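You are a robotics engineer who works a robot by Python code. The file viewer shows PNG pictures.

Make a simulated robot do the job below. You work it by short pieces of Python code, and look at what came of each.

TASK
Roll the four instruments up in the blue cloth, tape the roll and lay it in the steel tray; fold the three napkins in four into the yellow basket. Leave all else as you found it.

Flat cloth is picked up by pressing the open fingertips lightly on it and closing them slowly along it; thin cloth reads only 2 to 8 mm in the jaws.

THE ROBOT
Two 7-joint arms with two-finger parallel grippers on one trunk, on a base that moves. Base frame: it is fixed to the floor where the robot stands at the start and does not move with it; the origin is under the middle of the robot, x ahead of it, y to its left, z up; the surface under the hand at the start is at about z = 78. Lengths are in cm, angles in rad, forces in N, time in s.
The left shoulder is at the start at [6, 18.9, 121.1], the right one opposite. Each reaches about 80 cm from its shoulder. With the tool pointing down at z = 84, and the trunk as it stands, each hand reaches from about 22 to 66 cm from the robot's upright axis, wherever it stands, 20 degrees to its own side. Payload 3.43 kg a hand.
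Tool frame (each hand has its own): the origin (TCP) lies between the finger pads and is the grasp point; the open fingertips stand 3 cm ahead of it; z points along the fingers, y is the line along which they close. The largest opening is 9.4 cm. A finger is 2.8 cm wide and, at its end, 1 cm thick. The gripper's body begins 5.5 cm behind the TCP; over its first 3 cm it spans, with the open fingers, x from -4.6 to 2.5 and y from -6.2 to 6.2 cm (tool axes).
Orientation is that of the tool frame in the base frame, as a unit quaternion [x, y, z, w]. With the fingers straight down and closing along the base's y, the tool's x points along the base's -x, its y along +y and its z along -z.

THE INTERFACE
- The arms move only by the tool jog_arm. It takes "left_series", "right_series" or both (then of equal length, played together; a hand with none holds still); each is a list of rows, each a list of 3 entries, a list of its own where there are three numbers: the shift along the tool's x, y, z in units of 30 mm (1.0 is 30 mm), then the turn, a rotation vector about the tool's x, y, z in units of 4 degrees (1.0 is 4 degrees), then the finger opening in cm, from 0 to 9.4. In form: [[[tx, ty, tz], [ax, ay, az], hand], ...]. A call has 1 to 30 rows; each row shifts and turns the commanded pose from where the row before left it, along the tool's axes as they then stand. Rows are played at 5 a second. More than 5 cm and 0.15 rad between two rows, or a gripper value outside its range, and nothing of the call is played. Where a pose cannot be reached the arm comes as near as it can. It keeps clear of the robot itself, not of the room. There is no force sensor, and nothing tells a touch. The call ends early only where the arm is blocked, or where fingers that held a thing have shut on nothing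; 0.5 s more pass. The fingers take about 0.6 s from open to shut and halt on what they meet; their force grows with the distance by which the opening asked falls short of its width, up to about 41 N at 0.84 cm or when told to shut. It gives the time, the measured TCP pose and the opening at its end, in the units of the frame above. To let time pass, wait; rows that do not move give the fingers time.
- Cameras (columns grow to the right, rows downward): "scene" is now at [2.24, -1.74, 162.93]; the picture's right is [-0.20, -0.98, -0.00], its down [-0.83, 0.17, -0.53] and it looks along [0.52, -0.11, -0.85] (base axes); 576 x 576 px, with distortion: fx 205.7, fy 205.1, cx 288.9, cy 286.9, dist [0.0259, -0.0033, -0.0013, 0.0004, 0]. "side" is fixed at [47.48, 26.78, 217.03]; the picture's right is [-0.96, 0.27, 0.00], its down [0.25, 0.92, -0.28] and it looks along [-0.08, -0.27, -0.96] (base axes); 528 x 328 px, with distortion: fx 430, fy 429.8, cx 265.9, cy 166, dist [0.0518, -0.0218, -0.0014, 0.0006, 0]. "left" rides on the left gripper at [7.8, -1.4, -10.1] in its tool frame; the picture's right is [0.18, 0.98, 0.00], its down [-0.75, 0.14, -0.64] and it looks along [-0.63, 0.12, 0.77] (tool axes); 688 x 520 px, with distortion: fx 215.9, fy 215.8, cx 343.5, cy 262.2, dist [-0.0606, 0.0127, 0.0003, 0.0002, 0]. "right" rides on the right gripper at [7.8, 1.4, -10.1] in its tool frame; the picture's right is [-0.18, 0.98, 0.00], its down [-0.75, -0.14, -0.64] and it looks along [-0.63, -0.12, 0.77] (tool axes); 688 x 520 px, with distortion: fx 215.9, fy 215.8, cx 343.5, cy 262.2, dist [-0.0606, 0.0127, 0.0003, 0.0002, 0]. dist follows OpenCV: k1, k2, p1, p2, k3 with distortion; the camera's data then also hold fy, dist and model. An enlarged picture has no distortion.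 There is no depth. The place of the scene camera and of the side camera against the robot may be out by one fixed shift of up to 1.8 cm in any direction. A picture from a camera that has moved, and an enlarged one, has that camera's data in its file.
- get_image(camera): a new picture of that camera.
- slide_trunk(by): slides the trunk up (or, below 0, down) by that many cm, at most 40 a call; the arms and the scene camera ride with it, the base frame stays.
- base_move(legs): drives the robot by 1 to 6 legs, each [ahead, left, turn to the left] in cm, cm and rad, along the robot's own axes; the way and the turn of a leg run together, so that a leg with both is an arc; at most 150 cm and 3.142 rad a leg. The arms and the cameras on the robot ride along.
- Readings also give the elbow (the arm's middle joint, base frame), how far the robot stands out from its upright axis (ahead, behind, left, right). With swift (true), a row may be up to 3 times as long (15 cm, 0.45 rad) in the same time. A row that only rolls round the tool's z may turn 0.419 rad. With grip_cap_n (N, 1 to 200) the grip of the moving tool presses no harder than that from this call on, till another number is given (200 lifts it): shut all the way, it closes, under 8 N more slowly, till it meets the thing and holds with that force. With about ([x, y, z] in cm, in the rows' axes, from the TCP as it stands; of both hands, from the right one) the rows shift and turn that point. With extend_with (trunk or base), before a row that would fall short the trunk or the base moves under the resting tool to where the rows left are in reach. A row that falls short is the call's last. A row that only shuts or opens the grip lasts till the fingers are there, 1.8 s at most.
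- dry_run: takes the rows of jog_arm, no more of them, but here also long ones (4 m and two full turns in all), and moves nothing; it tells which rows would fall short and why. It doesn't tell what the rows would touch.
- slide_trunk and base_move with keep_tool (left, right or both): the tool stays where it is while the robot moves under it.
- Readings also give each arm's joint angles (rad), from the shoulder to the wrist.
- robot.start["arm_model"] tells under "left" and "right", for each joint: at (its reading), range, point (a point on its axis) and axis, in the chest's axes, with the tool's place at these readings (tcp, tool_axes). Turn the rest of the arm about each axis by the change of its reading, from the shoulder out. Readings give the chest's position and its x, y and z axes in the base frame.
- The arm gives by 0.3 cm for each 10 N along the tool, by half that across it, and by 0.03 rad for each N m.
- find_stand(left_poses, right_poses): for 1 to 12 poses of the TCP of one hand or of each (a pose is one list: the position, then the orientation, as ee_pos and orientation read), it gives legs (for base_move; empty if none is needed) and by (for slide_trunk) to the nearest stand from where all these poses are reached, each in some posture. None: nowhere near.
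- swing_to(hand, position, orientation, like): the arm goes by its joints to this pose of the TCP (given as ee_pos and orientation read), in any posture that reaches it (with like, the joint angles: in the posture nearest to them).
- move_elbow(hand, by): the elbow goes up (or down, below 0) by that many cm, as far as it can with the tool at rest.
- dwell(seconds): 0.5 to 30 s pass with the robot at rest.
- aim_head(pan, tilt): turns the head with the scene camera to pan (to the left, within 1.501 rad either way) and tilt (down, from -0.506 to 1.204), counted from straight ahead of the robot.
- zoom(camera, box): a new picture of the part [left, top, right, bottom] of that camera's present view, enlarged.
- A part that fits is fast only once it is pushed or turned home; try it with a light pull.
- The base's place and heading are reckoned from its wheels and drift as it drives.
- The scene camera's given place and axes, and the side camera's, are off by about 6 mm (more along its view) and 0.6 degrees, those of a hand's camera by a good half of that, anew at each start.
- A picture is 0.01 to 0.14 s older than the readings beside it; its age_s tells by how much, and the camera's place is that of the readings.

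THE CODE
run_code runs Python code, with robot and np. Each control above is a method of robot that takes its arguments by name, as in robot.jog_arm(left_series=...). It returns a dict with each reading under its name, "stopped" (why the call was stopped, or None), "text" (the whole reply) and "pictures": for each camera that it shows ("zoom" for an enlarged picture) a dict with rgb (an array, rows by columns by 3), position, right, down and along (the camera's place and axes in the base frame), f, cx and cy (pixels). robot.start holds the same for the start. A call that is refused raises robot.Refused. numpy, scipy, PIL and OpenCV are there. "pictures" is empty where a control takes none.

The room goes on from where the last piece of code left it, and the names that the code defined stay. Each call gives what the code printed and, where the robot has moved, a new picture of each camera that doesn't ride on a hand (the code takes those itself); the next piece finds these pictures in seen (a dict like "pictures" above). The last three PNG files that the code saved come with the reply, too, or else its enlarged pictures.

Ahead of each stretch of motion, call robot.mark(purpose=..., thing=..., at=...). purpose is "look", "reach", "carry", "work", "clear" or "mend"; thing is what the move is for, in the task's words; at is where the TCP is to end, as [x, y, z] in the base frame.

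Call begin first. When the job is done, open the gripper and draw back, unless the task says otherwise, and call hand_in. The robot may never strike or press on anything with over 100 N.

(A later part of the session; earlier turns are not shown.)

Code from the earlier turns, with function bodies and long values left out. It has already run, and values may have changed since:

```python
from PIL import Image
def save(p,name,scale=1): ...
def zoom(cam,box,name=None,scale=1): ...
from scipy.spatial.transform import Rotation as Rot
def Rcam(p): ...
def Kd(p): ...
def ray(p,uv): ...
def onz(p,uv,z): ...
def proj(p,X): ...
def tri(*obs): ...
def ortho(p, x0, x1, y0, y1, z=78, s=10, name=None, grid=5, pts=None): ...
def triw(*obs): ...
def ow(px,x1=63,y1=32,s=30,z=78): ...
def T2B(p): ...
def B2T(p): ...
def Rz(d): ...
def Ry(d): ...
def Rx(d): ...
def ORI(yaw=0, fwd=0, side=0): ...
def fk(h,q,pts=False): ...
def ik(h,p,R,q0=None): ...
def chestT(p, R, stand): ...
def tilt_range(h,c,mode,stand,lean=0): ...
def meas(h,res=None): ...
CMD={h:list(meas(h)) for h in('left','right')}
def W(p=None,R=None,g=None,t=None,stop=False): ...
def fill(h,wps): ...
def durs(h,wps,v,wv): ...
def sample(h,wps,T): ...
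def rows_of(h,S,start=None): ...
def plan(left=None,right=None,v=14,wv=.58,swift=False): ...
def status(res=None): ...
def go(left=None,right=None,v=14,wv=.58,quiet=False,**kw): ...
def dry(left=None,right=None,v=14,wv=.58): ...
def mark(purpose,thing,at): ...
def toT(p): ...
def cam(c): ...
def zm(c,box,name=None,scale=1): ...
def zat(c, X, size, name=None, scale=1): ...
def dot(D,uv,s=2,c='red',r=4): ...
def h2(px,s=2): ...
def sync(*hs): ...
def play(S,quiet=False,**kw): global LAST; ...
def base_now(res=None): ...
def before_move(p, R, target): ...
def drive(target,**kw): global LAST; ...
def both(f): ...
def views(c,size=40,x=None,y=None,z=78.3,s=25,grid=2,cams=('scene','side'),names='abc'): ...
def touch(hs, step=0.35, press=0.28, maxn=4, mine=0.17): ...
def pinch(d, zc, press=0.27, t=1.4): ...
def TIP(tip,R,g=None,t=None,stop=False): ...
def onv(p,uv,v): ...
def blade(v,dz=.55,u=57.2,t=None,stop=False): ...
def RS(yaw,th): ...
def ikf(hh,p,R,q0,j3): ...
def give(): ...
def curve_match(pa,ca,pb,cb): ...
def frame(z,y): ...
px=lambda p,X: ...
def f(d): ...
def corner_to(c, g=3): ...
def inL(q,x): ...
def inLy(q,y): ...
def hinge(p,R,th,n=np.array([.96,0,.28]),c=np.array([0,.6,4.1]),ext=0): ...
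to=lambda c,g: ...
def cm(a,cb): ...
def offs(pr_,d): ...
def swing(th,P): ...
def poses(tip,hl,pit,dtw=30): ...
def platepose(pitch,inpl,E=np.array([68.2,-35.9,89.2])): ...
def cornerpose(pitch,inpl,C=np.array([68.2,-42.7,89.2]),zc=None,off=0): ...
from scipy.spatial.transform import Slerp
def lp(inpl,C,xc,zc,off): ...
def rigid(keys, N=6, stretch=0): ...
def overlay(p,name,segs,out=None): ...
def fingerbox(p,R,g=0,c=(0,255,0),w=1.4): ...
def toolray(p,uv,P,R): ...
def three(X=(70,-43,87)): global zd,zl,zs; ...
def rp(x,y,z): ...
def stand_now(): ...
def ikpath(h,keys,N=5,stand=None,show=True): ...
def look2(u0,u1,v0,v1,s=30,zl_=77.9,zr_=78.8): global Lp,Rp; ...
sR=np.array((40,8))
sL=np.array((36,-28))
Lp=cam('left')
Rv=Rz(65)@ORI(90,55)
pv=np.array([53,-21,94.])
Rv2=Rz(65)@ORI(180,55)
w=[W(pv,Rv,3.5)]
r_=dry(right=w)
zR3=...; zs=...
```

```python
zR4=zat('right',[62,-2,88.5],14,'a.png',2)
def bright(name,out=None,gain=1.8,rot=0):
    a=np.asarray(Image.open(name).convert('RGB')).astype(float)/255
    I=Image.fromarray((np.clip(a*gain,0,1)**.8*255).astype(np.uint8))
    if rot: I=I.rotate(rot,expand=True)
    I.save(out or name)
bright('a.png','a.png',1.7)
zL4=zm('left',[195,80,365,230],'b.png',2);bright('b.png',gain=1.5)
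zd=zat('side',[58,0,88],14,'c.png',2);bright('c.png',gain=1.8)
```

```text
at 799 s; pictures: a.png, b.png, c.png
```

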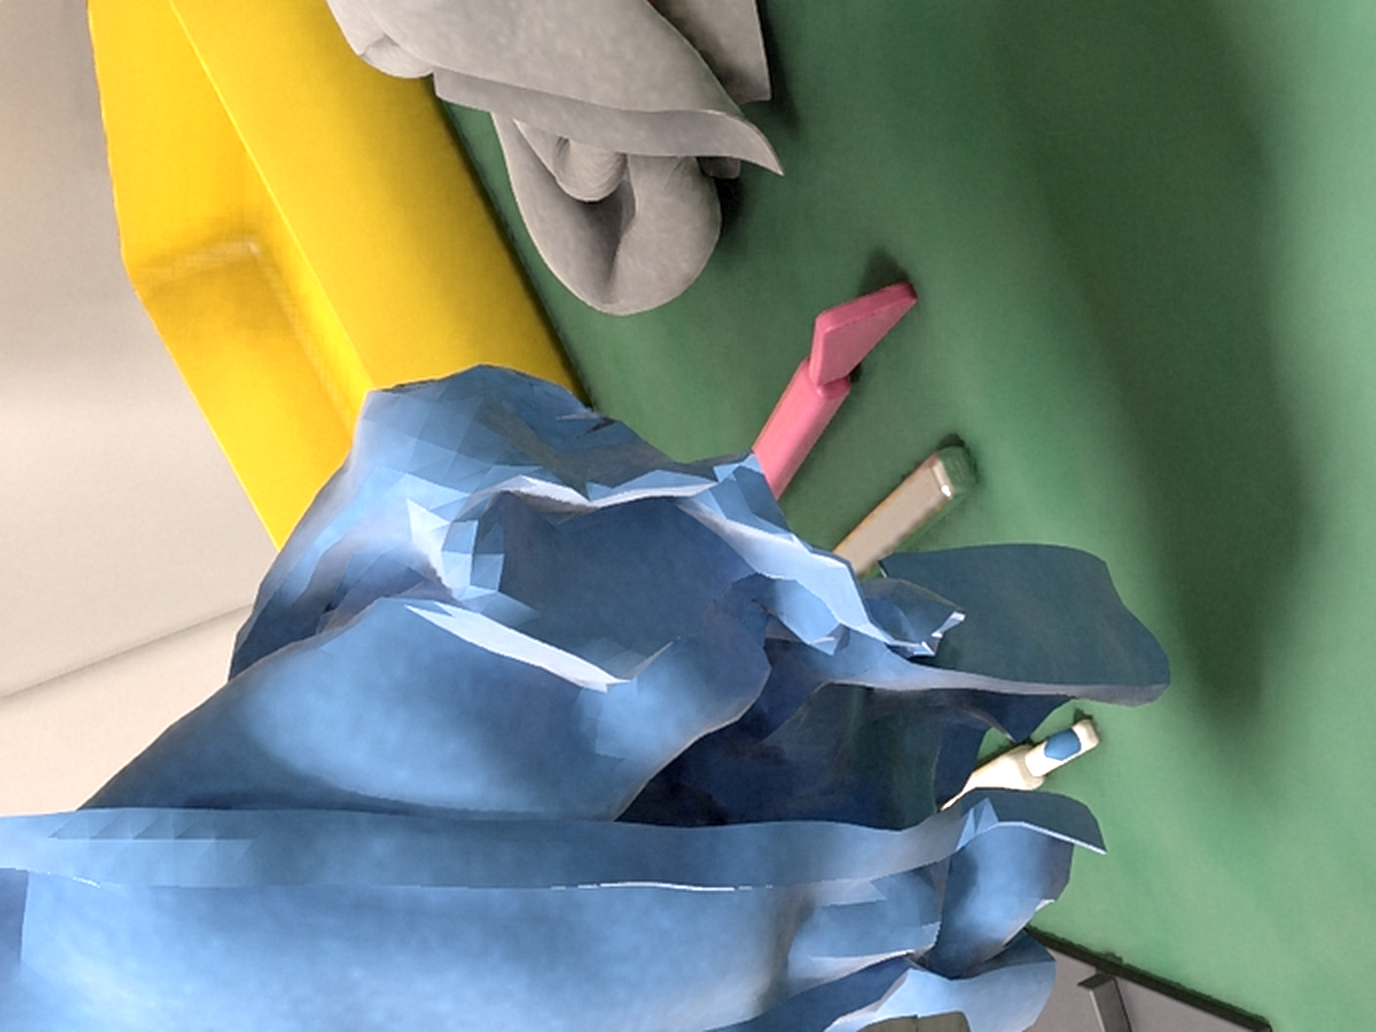

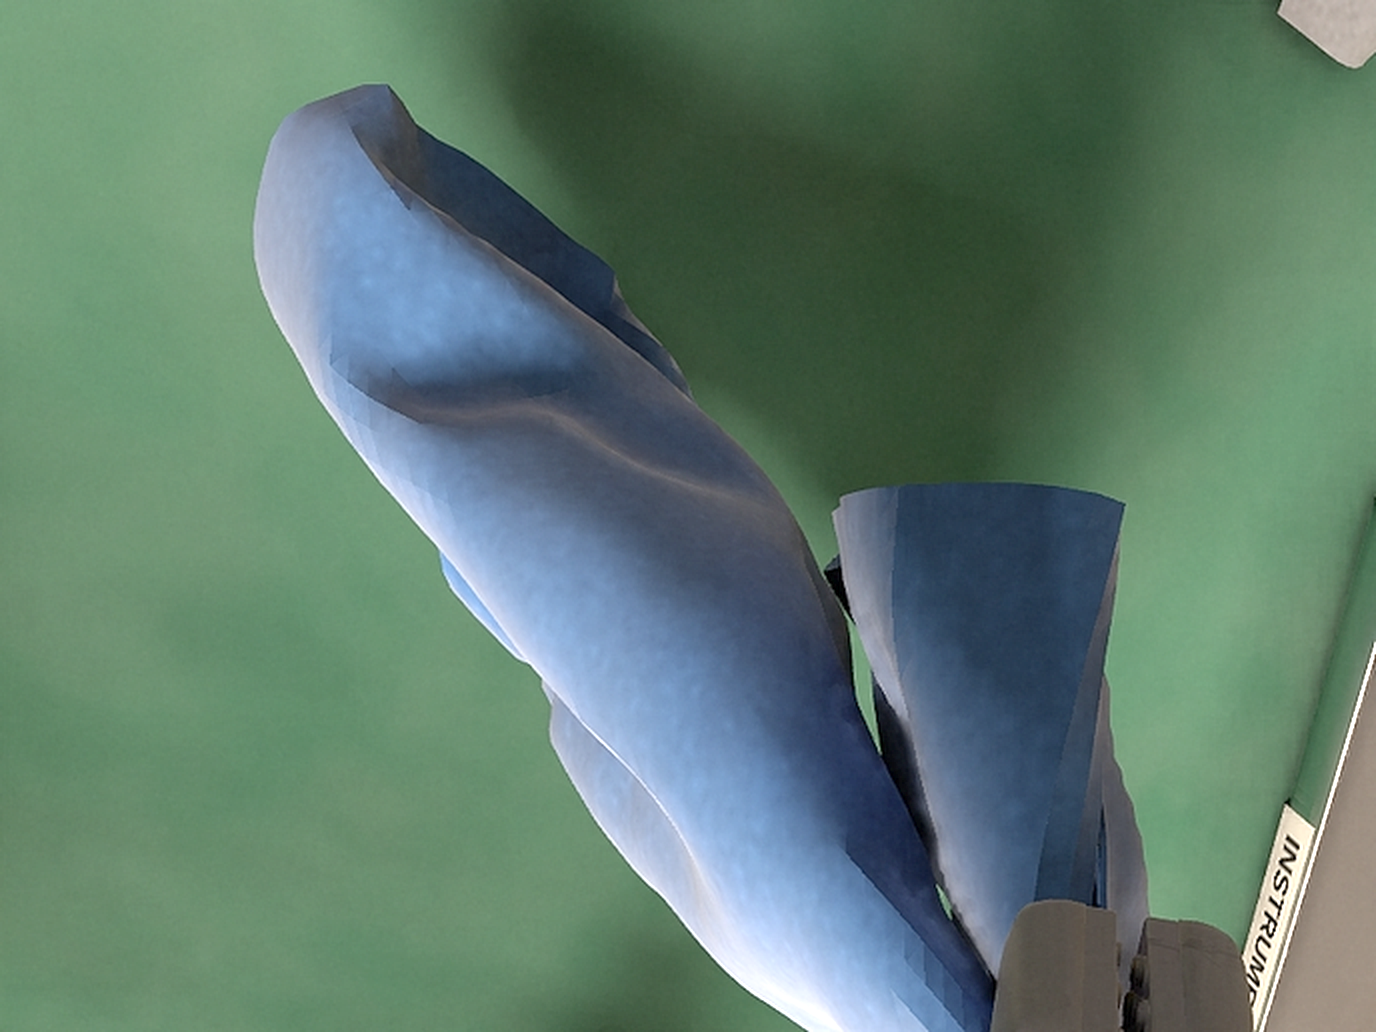

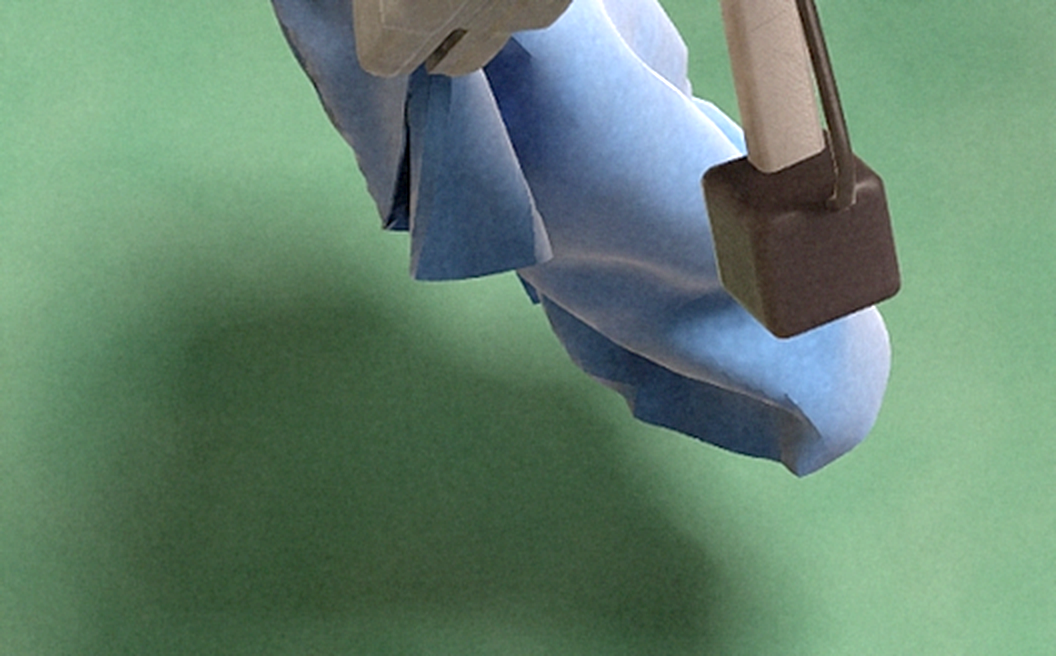

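```python
G=tri((zR4,h2((1105,850))),(zs,h2(np.array((680,840))-sR)));print('G',G)
print('hem kink',tri((zR4,h2((945,862))),(zs,h2(np.array((688,748))-sR))))
print('hem top',tri((zR3,h2((410,530))),(zs,h2(np.array((665,195))-sR))))
print('lobe',tri((zR3,h2((1025,640))),(zs,h2(np.array((610,903))-sR))))
print('left lobe',tri((zL4,h2((375,85))),(zs,h2(np.array((310,952))-sL))))
zs2=zat('scene',G[0]+[0,0,1],10,'a.png',2);bright('a.png',gain=1.3);zR5=zat('right',G[0],9,'b.png',2);bright('b.png',gain=1.6)
```

```text
G (array([55.65, -3.44, 85.38]), array([0.05, 0.05]))
hem kink (array([56.49, -4.03, 88.06]), array([0.1, 0.1]))
hem top (array([ 62.27,  -5.62, 100.5 ]), array([0.39, 0.39]))
lobe (array([53.74, -1.78, 86.77]), array([0.1, 0.1]))
left lobe (array([52.64,  4.64, 87.96]), array([0.02, 0.02]))
at 799 s; pictures: a.png, b.png
```

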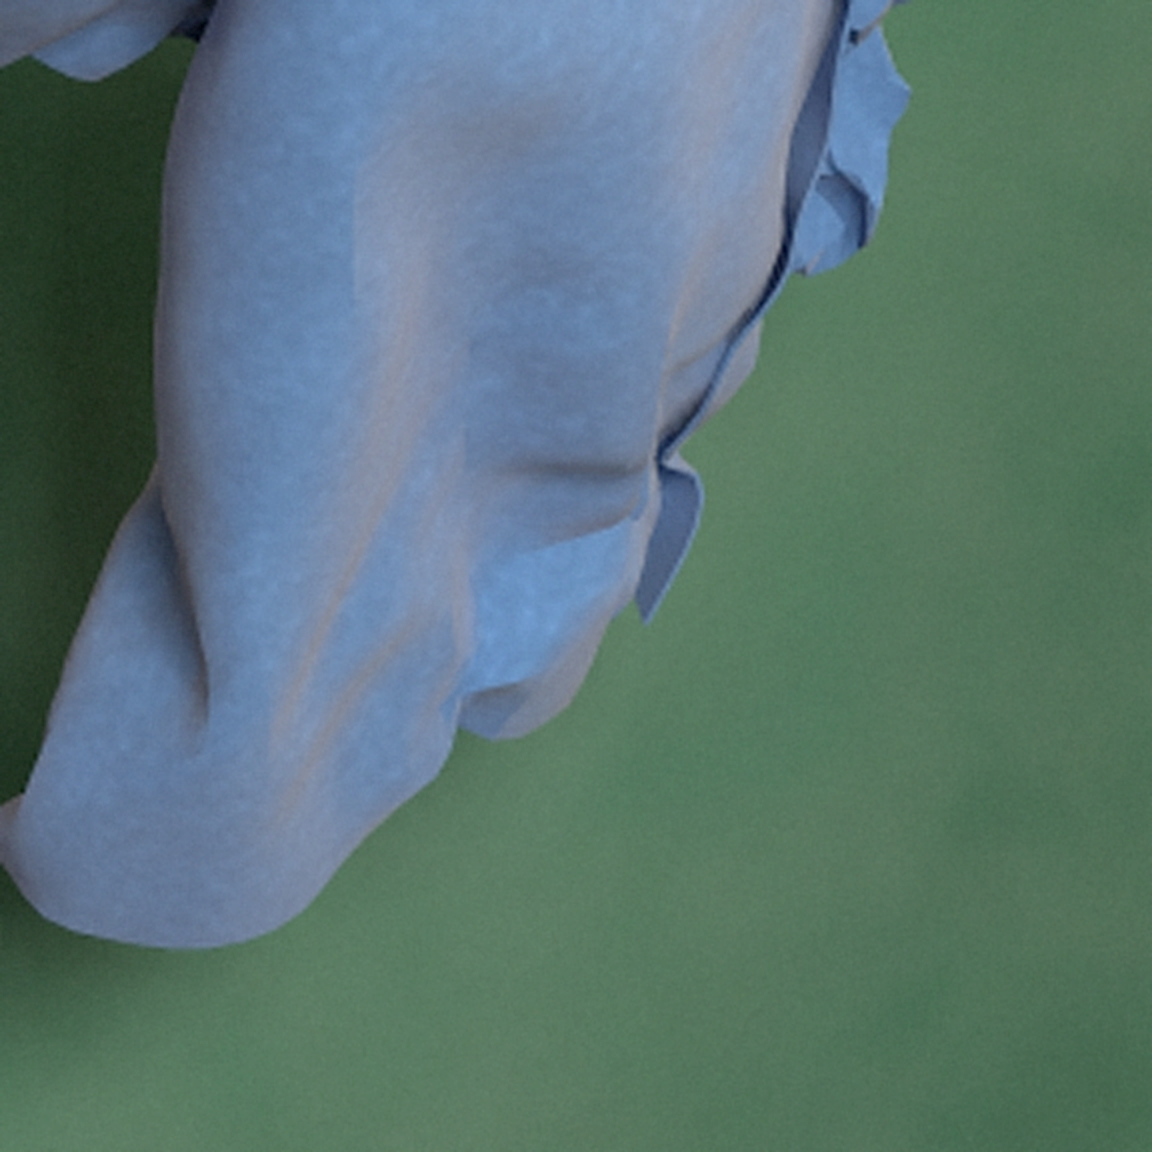

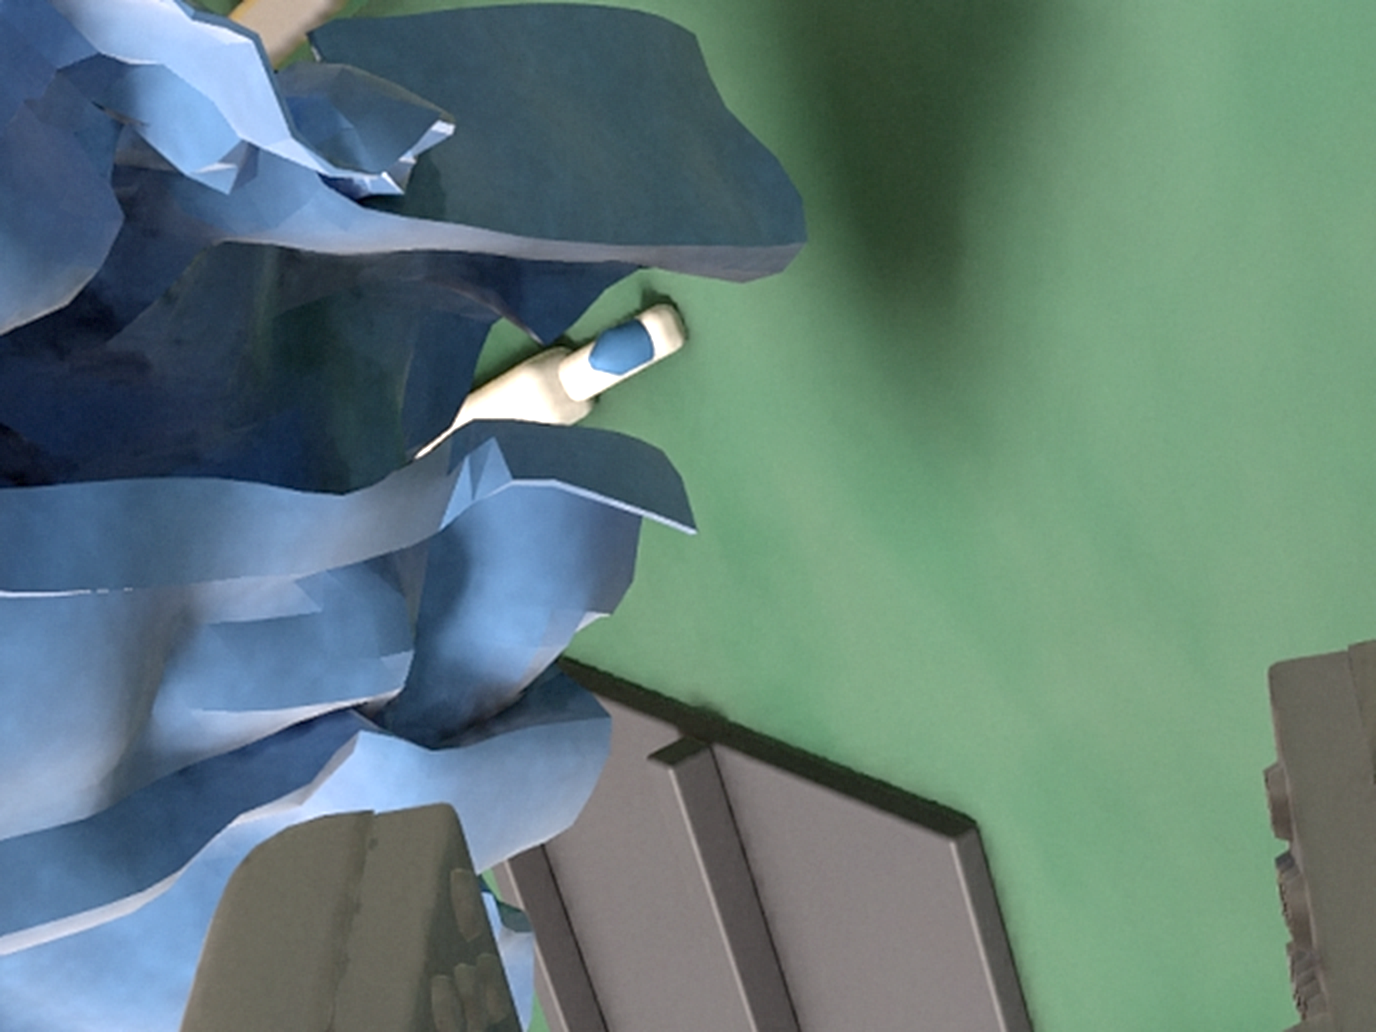

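```python
Rg2=Rz(8)@ORI(90,0,58);print(Rg2.round(2))
tipG=np.array([56.2,-1.9,85.7])
pre=tipG-Rg2[:,2]*4.5
mark('reach','blue cloth',tipG-3*Rg2[:,2])
w=[TIP(pre,Rg2,2.6)]
ikpath('right',[(w[0]['p'],Rg2)],4)
r_=dry(right=w)
if 'every row' in r_['text']:
    go(right=w)
    zR5=zat('right',G[0]+[0,0,1],12,'a.png',2);bright('a.png',gain=1.5);zs2=zat('scene',G[0]+[0,-1,1],12,'b.png',2);bright('b.png',gain=1.3)
```

```text
[[ 0.07 -0.99 -0.12]
 [-0.52 -0.14  0.84]
 [-0.85  0.   -0.53]]
r [ 54.  -17.8  92.9] [ 0.35  0.39  1.24  1.36 -1.74 -0.92 -0.99] 0.0
r [ 55.  -14.6  91.8] [ 0.23  0.54  1.1   1.34 -1.8  -0.92 -0.56] 0.0
r [ 56.1 -11.4  90.8] [ 0.13  0.71  0.95  1.28 -1.87 -0.98 -0.13] 0.0
r [57.1 -8.2 89.7] [ 0.06  0.9   0.81  1.19 -1.91 -1.08  0.27] 0.0
12 rows; every row is in reach
l p [ 56.85  -1.04 108.1 ] err [-0.15 -0.04  0.1 ] aerr 0.003 g 0.17 q [-0.54 -0.    0.67  1.9  -0.89  0.28 -0.2 ] elb [ 33.   8. 148.]
r p [56.92 -8.16 89.77] err [-0.16  0.03  0.1 ] aerr 0.003 g 2.71 q [ 0.05  0.89  0.79  1.24 -1.89 -1.07  0.25] elb [ 50. -25. 126.]
t 801.5 stopped None base [15.47, -6.59, -0.138] chest [15.62, -6.67, 121.53]
at 802 s; pictures: scene, side, a.png, b.png
```

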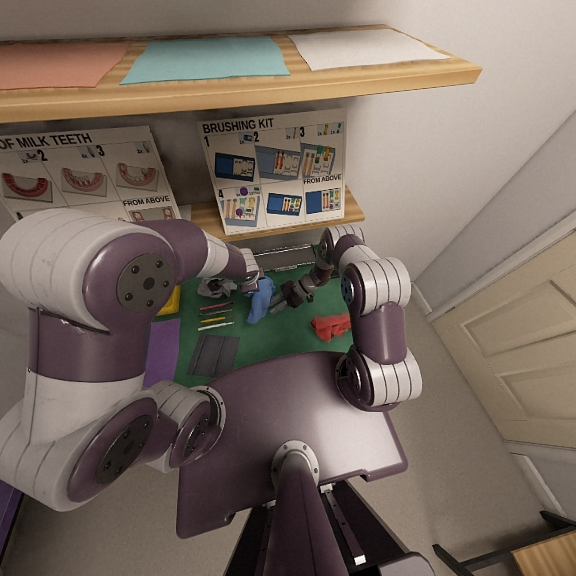

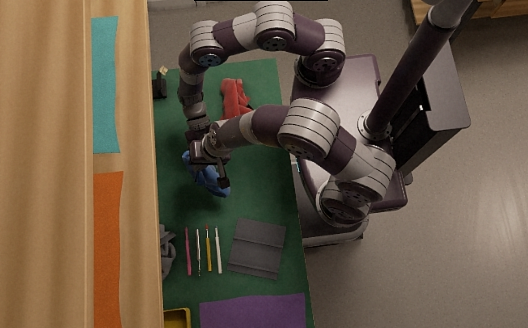

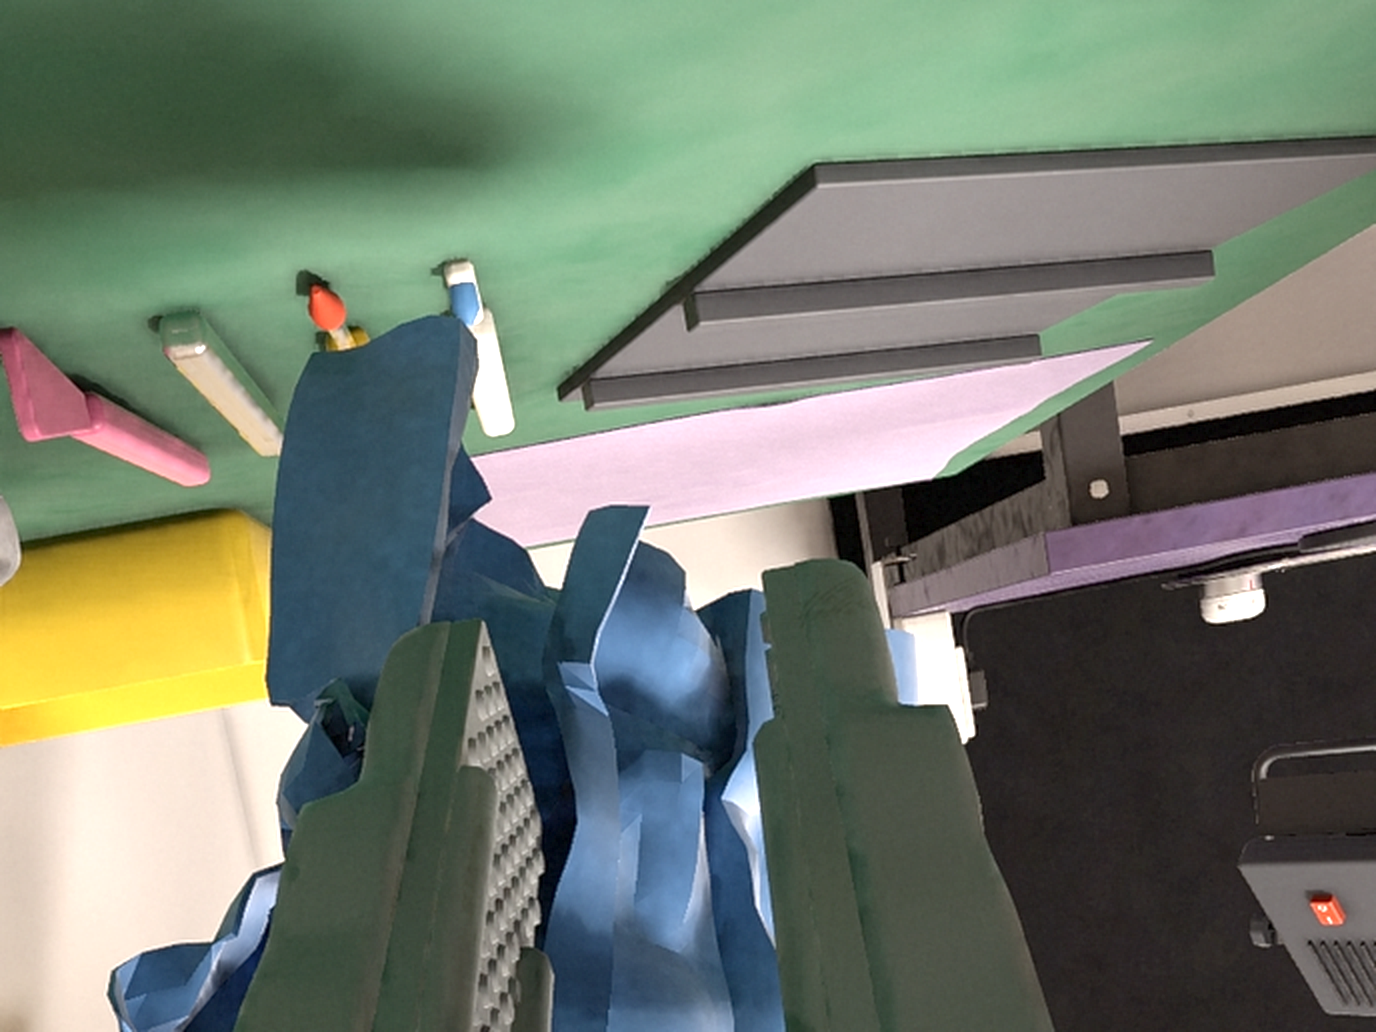

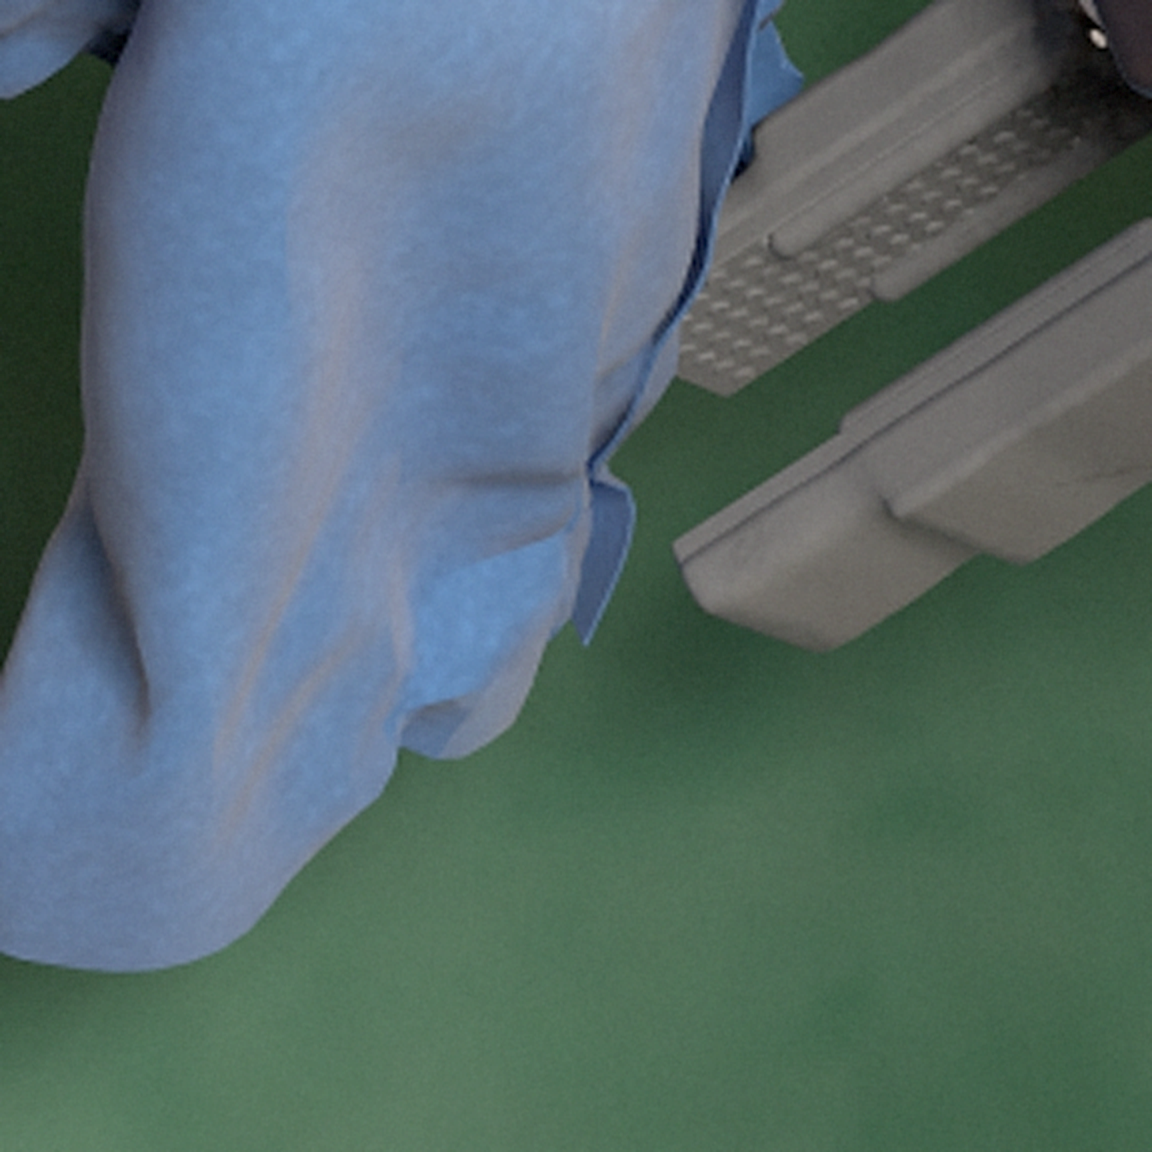

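```python
tipG=np.array([56.2,-2.0,85.7])
go(right=[TIP(tipG,Rg2,2.6,t=1.0,stop=True),W(None,None,0,t=.8),W(t=.4)])
zR5=zat('right',tipG+[0,0,1],12,'a.png',2);bright('a.png',gain=1.5);zs2=zat('scene',tipG+[0,0,1],12,'b.png',2);bright('b.png',gain=1.3)
```

```text
l p [ 56.84  -1.03 108.1 ] err [-0.16 -0.03  0.1 ] aerr 0.003 g 0.17 q [-0.54 -0.    0.67  1.9  -0.89  0.28 -0.2 ] elb [ 33.   8. 148.]
r p [56.37 -4.47 87.35] err [-0.18  0.04  0.06] aerr 0.003 g 0.59 q [-0.04  0.96  0.8   1.18 -1.78 -1.04  0.22] elb [ 50. -22. 124.]
t 805.3 stopped None base [15.47, -6.59, -0.138] chest [15.6, -6.66, 121.53]
at 807 s; pictures: scene, side, a.png, b.png
```

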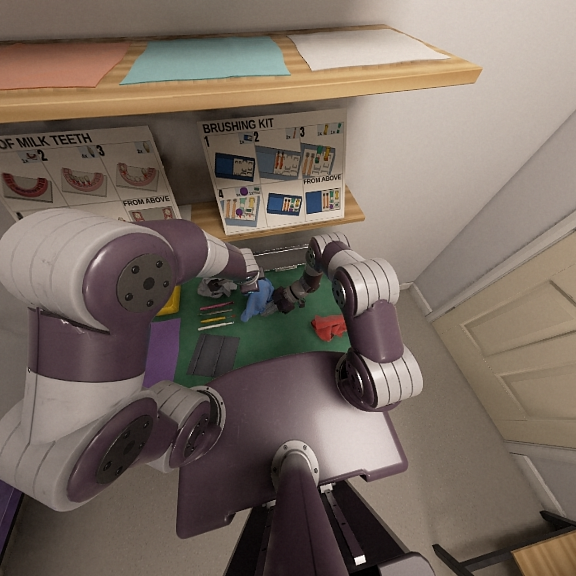

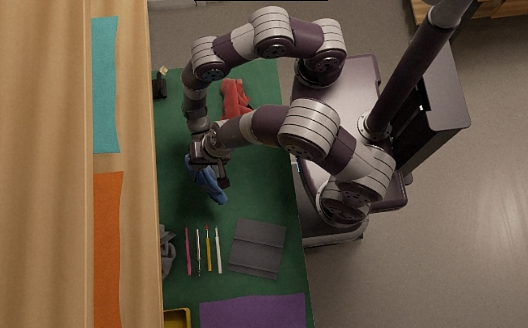

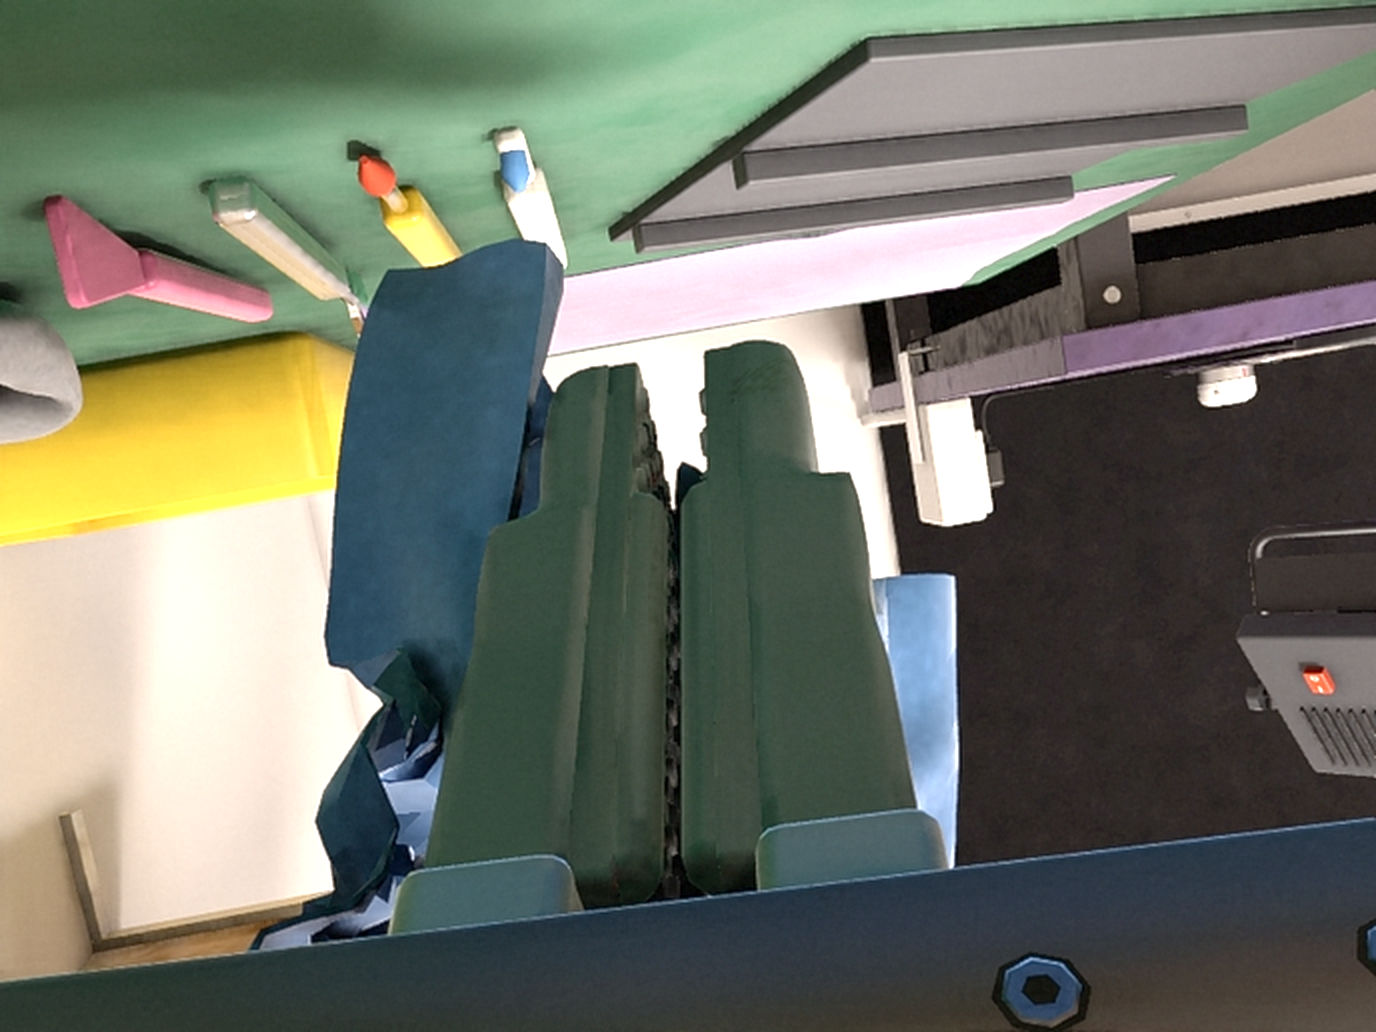

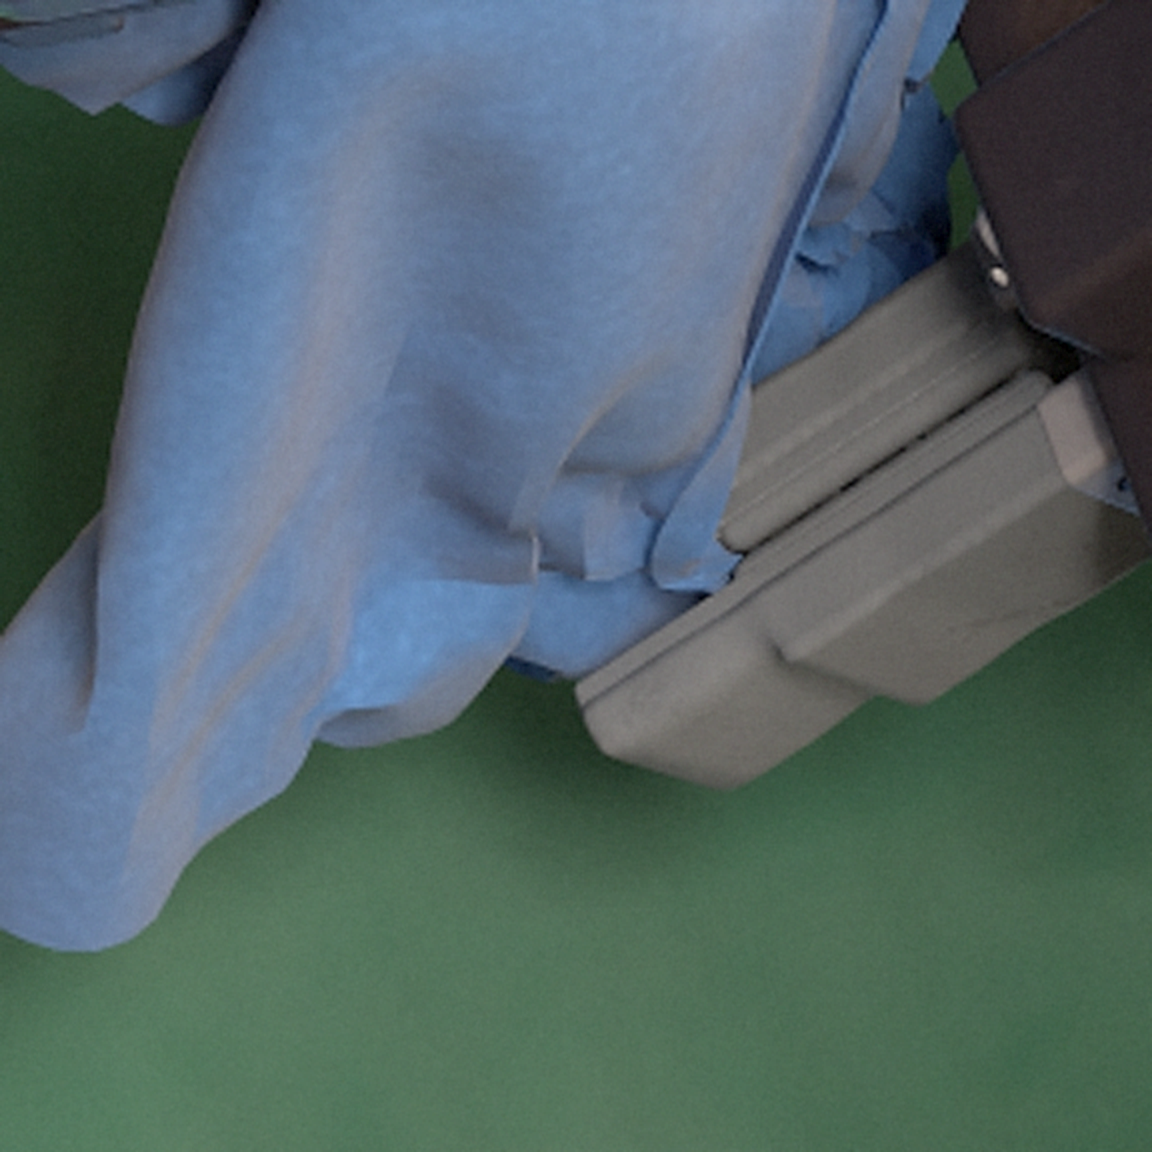

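```python
tl=CMD['left'][0]+3*CMD['left'][1][:,2];tr=CMD['right'][0]+3*CMD['right'][1][:,2];print(tl,tr,np.linalg.norm(tl-tr))
Rl2=ORI(-90,30,-10);Rr2=ORI(90,30,25)
wl=[];wr=[]
for s in(.33,.66,1):
    a=np.radians(87*(1-s));c=(tl+tr)/2*(1-s)+np.array([54,-5,106])*s;dv=np.array([.09*(1-s),np.cos(a),np.sin(a)])*9.8
    wl.append(TIP(c+dv,Slerp([0,1],Rot.from_matrix([CMD['left'][1],Rl2]))(s).as_matrix()));wr.append(TIP(c-dv,Slerp([0,1],Rot.from_matrix([CMD['right'][1],Rr2]))(s).as_matrix()))
ikpath('left',[(w['p'],w['R']) for w in wl],1);ikpath('right',[(w['p'],w['R']) for w in wr],1)
mark('work','blue cloth',wr[-1]['p'])
r_=dry(left=wl,right=wr)
if 'every row' in r_['text']:
    go(left=wl,right=wr)
    zs=zat('scene',[54,-5,96],34,'a.png',2);bright('a.png',gain=1.2)
    Lp=cam('left');Rp=cam('right');Image.fromarray(Lp['rgb']).resize((1376,1040),Image.LANCZOS).save('b.png');Image.fromarray(Rp['rgb']).resize((1376,1040),Image.LANCZOS).save('c.png')
```

```text
[ 58.26785479  -1.         105.28107664] [56.2 -2.  85.7] 19.71533884443409
l [ 55.4   2.6 110. ] [-0.42 -0.11  0.64  2.06 -0.9   0.18 -0.28] 0.0
l [ 54.    5.  109.9] [-0.32 -0.26  0.76  2.1  -0.95  0.07 -0.28] 0.0
l [ 52.5   5.3 108.6] [-0.3  -0.25  0.76  2.21  0.02 -0.12 -1.25] 0.0
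r [ 55.3 -10.   92.6] [ 0.06  0.55  0.96  1.5  -1.62 -0.83  0.  ] 0.0
r [ 53.9 -14.1  99.9] [ 0.1   0.08  1.04  1.83 -1.42 -0.66 -0.15] 0.0
r [ 52.5 -15.9 108.4] [ 0.01 -0.27  0.84  2.2  -1.13 -0.42 -0.26] 0.0
11 rows; every row is in reach
l p [ 52.18   5.05 108.66] err [-0.32 -0.2   0.1 ] aerr 0.011 g 0.17 q [-0.32 -0.32  0.8   2.2  -2.83  0.09  1.62] elb [ 27.  13. 149.]
r p [ 52.16 -15.91 108.35] err [-0.34 -0.01 -0.  ] aerr 0.007 g 0.59 q [ 0.   -0.3   0.83  2.23 -1.12 -0.42 -0.26] elb [ 29. -23. 148.]
t 811.2 stopped None base [15.47, -6.59, -0.138] chest [15.46, -6.63, 121.2]
at 814 s; pictures: scene, side, a.png, b.png, c.png
```

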